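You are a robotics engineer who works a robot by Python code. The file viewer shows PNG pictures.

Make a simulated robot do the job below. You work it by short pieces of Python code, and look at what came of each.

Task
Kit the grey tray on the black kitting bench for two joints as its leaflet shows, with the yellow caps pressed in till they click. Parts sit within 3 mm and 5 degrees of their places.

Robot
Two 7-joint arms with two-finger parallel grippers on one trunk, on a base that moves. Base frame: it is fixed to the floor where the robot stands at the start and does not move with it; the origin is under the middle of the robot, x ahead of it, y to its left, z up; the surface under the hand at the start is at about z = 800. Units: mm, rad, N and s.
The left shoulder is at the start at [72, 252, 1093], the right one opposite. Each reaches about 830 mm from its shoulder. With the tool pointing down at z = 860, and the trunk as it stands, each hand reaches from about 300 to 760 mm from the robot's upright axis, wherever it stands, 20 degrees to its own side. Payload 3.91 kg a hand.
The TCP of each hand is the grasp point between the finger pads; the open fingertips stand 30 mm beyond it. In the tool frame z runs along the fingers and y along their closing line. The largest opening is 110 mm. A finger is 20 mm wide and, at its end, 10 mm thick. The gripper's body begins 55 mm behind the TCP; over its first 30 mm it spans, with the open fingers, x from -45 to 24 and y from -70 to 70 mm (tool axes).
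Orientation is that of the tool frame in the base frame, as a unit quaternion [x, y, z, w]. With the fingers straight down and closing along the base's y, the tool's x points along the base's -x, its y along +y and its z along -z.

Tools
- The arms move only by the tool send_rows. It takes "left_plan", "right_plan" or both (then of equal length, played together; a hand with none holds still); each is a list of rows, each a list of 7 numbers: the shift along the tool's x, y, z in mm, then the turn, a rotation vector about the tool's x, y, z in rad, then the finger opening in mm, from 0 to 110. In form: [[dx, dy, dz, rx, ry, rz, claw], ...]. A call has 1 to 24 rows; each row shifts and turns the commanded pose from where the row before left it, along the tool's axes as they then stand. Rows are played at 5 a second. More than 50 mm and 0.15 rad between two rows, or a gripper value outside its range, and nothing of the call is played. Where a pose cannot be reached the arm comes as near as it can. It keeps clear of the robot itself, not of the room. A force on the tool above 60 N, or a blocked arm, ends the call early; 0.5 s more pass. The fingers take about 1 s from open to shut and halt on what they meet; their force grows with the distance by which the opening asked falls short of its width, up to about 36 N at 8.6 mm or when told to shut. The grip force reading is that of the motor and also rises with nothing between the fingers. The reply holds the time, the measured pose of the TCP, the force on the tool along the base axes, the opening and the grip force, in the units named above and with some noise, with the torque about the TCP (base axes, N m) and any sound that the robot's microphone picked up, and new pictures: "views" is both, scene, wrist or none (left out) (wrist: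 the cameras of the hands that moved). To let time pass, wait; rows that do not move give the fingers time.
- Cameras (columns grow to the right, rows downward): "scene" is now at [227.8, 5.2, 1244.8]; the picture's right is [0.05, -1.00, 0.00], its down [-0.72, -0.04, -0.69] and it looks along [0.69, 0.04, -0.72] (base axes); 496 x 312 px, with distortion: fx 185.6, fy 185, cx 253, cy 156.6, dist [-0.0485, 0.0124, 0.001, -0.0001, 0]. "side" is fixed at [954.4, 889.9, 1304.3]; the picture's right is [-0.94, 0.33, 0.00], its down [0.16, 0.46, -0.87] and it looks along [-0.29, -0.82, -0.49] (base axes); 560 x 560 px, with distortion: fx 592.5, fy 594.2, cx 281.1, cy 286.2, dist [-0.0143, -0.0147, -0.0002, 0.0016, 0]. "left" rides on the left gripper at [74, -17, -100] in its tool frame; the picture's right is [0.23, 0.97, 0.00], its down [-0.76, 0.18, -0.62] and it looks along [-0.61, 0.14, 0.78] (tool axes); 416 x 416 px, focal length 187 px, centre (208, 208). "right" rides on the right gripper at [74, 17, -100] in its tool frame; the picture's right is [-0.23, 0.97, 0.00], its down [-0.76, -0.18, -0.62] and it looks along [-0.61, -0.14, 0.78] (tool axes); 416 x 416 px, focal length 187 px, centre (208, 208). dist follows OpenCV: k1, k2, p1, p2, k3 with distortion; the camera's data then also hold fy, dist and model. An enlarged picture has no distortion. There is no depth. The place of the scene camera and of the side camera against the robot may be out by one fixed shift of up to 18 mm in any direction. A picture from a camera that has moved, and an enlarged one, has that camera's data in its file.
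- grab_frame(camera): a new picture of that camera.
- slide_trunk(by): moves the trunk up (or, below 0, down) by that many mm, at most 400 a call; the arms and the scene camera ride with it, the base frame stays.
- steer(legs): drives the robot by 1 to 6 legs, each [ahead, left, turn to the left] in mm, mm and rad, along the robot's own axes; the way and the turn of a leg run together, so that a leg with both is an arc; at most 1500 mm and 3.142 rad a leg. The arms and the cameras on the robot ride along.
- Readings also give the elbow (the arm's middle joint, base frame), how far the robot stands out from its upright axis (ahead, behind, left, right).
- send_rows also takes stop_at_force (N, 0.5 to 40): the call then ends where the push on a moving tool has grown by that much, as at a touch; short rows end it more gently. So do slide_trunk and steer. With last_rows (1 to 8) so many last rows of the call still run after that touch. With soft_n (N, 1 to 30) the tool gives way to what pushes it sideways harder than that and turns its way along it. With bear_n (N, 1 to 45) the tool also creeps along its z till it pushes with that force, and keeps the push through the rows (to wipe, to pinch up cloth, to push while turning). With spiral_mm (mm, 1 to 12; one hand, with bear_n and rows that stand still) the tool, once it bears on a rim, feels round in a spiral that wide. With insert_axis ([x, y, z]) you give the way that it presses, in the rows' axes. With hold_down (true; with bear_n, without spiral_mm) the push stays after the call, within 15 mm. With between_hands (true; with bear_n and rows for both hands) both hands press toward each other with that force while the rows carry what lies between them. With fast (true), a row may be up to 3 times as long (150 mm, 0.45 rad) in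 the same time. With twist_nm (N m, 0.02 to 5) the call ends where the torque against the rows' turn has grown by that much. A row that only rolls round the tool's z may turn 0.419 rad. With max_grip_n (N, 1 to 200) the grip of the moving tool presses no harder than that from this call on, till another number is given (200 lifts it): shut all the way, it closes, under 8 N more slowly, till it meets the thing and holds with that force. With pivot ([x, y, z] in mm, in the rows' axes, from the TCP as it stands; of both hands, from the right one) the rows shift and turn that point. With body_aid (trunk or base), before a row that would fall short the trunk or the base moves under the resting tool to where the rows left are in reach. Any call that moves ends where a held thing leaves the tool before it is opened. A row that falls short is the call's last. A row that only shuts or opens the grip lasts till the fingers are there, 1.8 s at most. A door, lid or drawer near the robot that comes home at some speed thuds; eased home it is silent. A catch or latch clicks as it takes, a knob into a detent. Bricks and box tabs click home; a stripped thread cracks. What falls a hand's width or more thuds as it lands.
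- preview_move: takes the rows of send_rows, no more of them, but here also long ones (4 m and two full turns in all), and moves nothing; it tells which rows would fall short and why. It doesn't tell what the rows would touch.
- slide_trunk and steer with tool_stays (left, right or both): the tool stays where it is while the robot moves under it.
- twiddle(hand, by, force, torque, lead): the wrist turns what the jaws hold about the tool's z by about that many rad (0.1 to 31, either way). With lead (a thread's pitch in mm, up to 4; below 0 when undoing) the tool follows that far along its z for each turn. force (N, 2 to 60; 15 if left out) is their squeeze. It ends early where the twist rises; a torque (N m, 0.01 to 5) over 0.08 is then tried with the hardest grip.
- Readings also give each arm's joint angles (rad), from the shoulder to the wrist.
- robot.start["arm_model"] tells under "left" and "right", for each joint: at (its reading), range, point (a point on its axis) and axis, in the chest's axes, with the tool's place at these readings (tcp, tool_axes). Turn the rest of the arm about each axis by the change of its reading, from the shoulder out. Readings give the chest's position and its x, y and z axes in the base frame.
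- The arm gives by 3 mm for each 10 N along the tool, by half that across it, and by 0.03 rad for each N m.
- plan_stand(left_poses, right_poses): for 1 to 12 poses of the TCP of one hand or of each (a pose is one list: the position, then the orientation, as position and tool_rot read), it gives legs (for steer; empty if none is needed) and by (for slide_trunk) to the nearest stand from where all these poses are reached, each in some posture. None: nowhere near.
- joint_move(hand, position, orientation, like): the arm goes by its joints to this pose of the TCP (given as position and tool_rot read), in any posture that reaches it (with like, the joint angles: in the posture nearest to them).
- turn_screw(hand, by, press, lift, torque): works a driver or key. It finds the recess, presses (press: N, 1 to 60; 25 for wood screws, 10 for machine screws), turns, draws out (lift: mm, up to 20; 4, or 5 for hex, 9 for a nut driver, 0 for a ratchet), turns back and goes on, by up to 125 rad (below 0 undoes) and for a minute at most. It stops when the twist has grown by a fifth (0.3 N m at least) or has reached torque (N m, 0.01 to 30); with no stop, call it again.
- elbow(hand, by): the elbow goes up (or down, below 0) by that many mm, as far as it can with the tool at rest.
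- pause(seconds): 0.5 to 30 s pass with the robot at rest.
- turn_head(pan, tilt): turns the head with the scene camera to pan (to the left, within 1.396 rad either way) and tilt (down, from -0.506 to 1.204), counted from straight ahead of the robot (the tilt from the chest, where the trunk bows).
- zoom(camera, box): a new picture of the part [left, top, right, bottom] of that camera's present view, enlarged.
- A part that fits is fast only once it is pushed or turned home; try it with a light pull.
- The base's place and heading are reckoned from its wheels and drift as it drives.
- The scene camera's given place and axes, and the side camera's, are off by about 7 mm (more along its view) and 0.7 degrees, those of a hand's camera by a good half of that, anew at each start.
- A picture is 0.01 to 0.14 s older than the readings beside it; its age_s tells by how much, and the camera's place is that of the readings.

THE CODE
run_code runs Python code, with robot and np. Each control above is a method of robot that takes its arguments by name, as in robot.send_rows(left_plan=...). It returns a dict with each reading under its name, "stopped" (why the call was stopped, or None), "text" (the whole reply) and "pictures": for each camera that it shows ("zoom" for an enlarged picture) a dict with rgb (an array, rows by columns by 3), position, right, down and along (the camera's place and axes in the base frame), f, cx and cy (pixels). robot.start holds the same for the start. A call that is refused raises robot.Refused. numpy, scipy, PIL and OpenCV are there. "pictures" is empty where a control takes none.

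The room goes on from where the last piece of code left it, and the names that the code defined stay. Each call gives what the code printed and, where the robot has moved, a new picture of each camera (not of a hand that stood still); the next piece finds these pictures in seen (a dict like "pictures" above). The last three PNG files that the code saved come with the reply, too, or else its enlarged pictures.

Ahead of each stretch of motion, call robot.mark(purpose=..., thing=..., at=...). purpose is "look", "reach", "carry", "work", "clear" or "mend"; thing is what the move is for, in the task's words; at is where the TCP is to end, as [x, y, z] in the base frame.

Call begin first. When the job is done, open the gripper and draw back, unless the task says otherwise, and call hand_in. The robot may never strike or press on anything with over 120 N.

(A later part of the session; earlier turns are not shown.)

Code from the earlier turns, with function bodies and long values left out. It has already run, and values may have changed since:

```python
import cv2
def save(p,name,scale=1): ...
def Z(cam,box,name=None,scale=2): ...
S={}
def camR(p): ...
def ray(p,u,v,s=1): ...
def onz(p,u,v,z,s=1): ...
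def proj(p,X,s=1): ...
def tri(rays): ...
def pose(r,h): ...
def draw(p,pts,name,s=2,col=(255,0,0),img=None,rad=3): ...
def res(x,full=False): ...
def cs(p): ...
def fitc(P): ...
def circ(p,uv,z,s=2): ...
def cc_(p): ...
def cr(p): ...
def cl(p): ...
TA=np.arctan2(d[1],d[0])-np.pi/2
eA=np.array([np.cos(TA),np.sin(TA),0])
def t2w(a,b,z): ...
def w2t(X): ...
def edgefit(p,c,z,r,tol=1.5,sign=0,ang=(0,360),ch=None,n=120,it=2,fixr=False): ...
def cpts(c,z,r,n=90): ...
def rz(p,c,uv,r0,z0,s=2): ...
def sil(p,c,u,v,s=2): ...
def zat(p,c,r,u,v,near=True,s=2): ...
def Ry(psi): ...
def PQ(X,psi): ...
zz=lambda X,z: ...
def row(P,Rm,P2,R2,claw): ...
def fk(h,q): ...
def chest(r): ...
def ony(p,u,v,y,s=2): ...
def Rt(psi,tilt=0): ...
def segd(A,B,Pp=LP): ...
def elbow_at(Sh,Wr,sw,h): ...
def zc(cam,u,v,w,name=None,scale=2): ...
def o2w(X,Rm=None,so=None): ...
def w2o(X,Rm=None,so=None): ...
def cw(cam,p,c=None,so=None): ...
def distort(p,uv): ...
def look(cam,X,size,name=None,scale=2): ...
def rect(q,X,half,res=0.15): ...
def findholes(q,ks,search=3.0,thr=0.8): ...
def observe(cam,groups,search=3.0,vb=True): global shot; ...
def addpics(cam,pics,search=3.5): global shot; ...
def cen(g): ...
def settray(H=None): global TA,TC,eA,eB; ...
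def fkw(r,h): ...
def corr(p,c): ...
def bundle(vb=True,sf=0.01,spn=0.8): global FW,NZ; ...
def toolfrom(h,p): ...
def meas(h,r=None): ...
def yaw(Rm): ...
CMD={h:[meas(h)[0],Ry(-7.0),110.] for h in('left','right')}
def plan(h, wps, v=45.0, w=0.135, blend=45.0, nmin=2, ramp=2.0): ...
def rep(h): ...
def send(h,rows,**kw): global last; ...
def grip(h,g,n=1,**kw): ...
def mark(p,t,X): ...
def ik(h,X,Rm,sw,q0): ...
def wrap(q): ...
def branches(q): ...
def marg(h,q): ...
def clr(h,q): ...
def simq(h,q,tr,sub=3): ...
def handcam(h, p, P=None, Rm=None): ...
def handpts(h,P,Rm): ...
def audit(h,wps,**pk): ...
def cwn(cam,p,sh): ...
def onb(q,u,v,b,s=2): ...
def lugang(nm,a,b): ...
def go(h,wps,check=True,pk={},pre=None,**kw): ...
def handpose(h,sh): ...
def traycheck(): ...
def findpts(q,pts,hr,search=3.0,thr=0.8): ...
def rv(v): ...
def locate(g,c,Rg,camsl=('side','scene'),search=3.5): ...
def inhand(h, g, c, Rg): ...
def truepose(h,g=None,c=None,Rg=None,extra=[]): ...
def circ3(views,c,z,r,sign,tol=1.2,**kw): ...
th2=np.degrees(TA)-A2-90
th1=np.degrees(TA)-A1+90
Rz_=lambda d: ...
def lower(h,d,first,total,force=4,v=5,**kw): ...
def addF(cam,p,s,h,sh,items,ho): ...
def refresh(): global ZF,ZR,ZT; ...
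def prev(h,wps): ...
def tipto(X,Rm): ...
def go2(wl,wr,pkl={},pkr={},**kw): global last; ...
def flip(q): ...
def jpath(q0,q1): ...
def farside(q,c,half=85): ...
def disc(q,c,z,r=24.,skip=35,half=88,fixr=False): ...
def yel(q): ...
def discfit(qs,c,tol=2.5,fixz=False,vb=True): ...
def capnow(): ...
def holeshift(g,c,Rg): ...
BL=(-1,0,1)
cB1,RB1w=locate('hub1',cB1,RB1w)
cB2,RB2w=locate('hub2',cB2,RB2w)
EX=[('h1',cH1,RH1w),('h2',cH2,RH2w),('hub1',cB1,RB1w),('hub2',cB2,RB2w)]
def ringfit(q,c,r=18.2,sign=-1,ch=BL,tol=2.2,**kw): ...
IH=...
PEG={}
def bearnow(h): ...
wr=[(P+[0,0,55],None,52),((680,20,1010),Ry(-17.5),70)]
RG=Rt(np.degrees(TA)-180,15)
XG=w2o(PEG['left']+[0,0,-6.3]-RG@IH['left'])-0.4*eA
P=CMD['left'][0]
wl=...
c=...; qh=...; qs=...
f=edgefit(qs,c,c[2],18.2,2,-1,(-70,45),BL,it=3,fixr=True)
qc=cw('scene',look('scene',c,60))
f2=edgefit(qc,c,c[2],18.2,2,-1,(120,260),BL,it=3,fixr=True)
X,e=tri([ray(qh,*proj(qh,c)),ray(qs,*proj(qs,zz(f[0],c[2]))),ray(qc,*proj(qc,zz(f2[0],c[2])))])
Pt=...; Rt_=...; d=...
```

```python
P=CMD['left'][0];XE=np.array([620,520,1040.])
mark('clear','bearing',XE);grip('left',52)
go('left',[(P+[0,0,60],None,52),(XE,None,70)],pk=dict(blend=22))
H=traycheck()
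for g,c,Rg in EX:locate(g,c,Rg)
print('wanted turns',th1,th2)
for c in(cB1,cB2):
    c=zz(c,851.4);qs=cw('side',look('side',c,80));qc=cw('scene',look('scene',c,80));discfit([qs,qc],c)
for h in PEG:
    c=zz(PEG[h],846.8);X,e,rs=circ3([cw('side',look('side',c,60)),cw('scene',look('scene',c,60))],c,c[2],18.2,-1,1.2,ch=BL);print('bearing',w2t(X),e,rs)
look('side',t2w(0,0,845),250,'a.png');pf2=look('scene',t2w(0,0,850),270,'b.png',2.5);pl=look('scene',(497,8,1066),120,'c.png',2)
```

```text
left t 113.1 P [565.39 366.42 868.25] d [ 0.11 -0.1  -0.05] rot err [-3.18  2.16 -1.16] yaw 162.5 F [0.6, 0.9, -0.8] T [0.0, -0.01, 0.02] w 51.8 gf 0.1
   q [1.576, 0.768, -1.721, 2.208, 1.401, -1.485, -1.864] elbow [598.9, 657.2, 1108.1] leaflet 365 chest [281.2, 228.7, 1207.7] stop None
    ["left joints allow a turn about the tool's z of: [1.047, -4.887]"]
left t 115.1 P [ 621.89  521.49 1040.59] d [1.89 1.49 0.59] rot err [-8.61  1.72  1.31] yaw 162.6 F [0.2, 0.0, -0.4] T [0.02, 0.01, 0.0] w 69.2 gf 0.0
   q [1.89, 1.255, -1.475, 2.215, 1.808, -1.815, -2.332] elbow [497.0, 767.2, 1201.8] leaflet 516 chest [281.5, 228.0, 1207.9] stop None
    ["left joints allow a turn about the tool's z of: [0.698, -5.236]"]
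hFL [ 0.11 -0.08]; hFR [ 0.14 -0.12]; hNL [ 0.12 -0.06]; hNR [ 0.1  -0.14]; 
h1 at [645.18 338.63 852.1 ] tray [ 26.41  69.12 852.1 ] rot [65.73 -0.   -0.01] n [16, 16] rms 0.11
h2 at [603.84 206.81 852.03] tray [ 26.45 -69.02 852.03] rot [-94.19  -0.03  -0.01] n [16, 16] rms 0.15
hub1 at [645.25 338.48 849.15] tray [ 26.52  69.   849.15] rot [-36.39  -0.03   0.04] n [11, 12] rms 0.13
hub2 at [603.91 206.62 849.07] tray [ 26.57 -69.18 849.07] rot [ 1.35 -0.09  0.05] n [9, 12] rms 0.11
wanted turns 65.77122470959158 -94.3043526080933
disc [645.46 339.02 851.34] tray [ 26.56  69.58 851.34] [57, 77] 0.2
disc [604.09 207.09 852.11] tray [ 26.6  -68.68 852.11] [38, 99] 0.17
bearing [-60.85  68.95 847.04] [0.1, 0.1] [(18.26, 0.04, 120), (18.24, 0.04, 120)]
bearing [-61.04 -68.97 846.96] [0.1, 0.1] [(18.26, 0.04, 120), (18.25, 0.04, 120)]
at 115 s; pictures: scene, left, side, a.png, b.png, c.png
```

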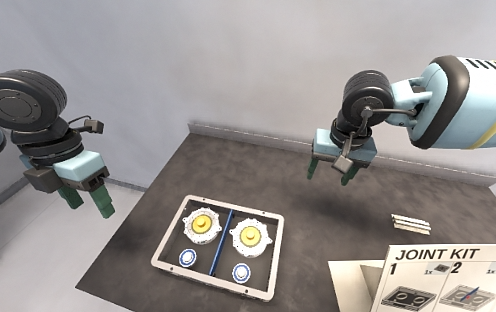

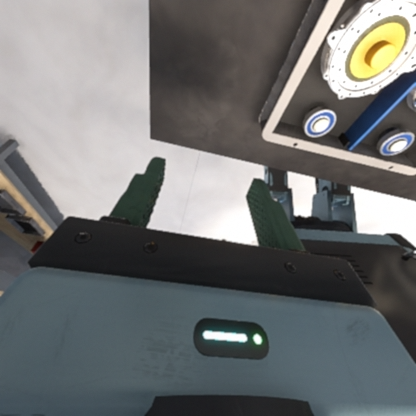

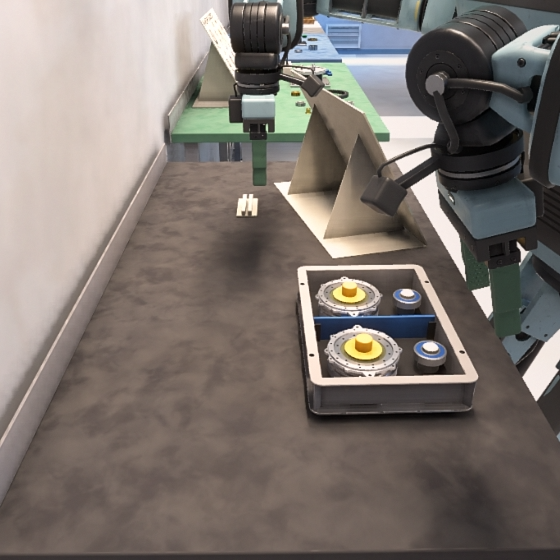

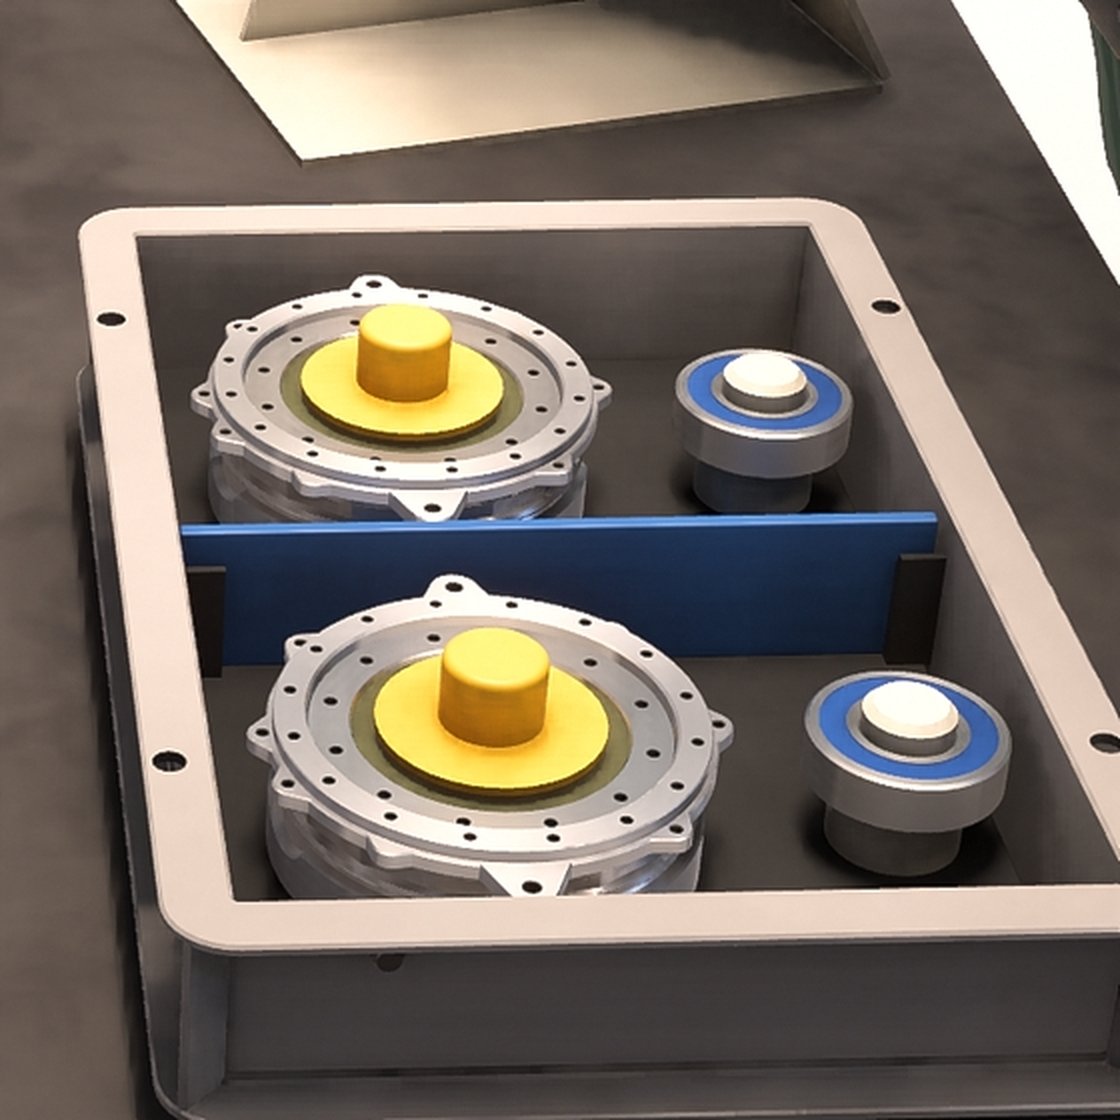

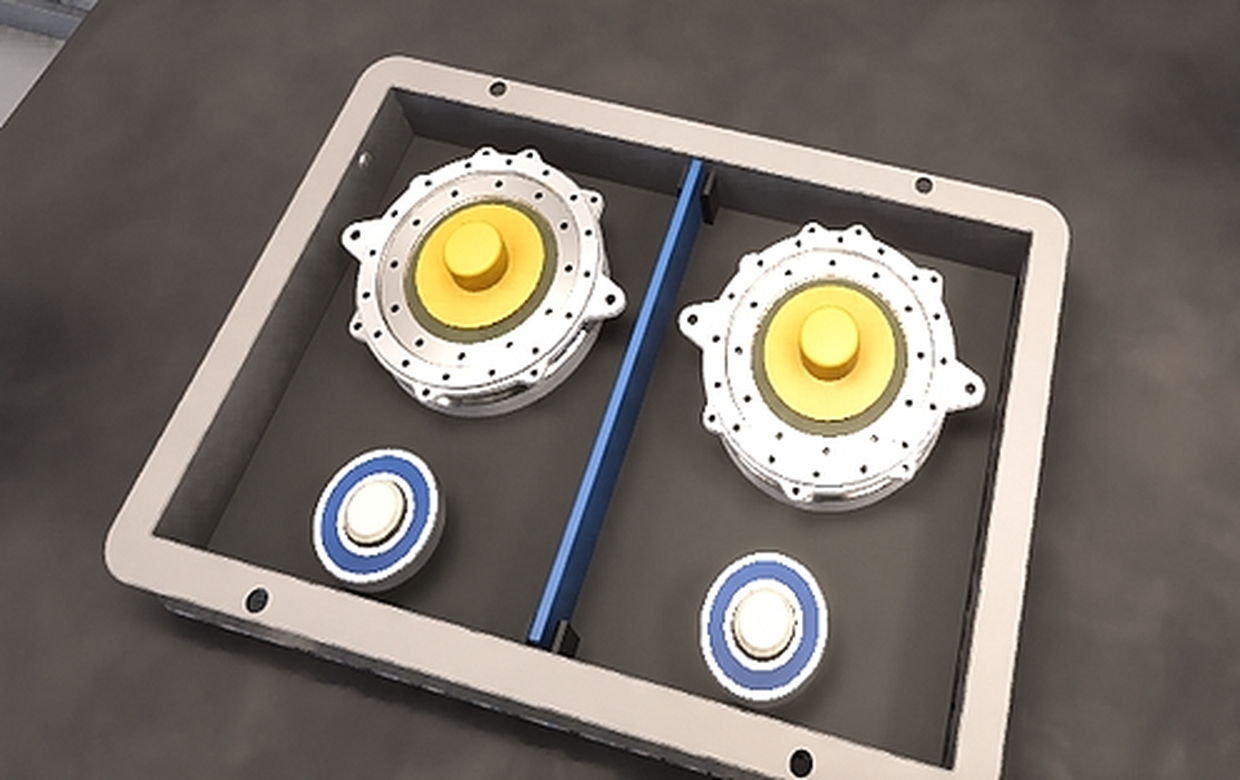

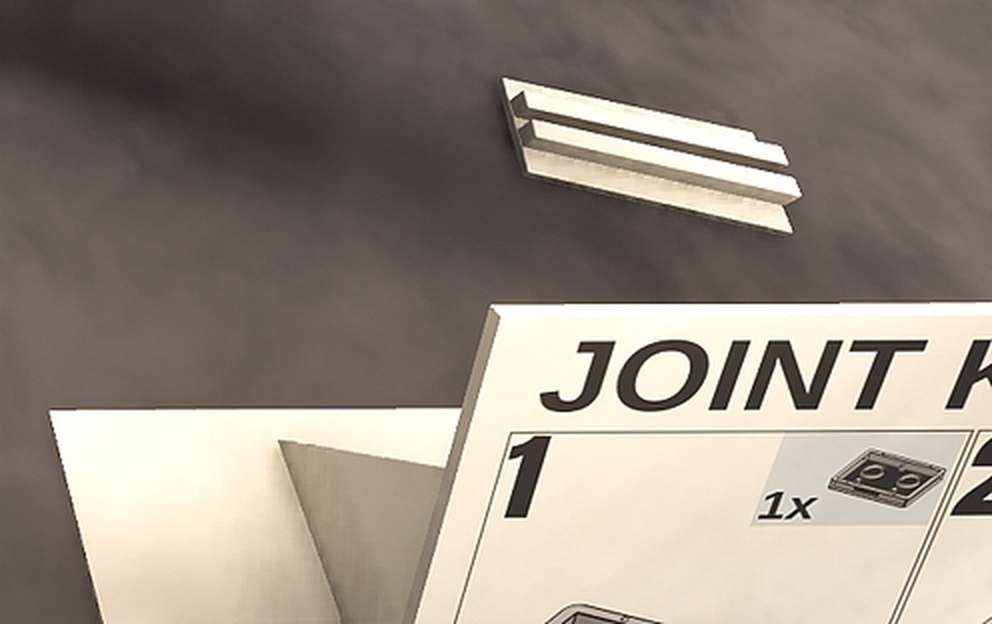

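```python
for g,c,Rg in EX[2:]:
    c,_=locate(g,c,Rg);qs=cw('side',look('side',c,80));f=disc(qs,c,851.3,skip=40,fixr=True);o,d=ray(qs,*proj(qs,zz(f[0],851.3)));t=(c[:2]-o[:2])@d[:2]/(d[:2]@d[:2]);print('cap disc top over hub',(o+t*d)-c)
p=zc('side',385,335,200);a=np.asarray(p['rgb'],np.float32).mean(2);b=np.asarray(S['tray']['rgb'],np.float32).mean(2)
m=cv2.matchTemplate(a[20:85,90:190],b[35:75,110:170],cv2.TM_CCOEFF_NORMED);print('leaflet foot shift px',np.array(np.unravel_index(m.argmax(),m.shape))-[15,20],m.max())
```

```text
hub1 at [645.25 338.48 849.15] tray [ 26.52  69.   849.15] rot [-36.39  -0.03   0.04] n [11, 12] rms 0.13
cap disc top over hub [ 0.04 -0.02  2.33]
hub2 at [603.91 206.63 849.07] tray [ 26.57 -69.18 849.07] rot [ 1.34 -0.09  0.05] n [9, 12] rms 0.11
cap disc top over hub [-0.02  0.01  2.37]
leaflet foot shift px [0 0] 0.9992313
at 115 s; pictures: 1047_zoom.png, 1049_zoom.png, 1050_zoom.png
```

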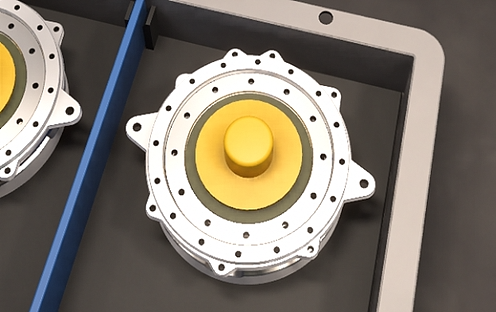

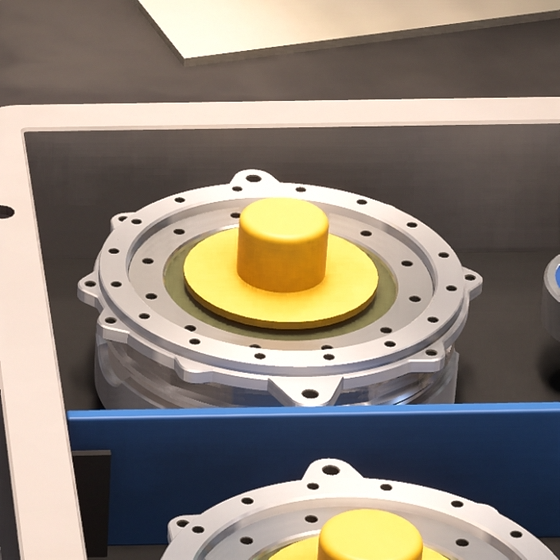

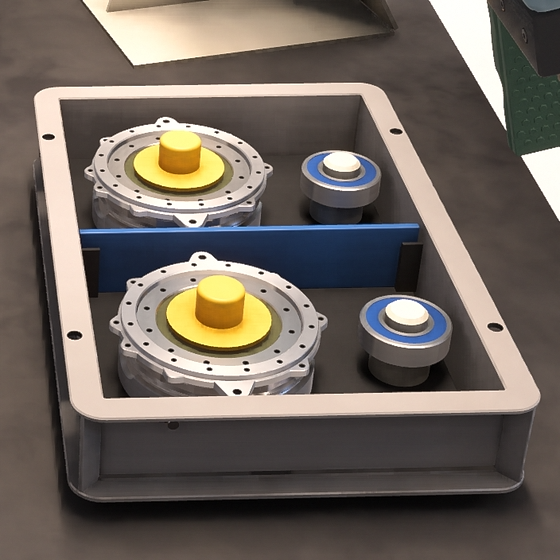

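Request:
hand_in()

```text
Handed in.
```

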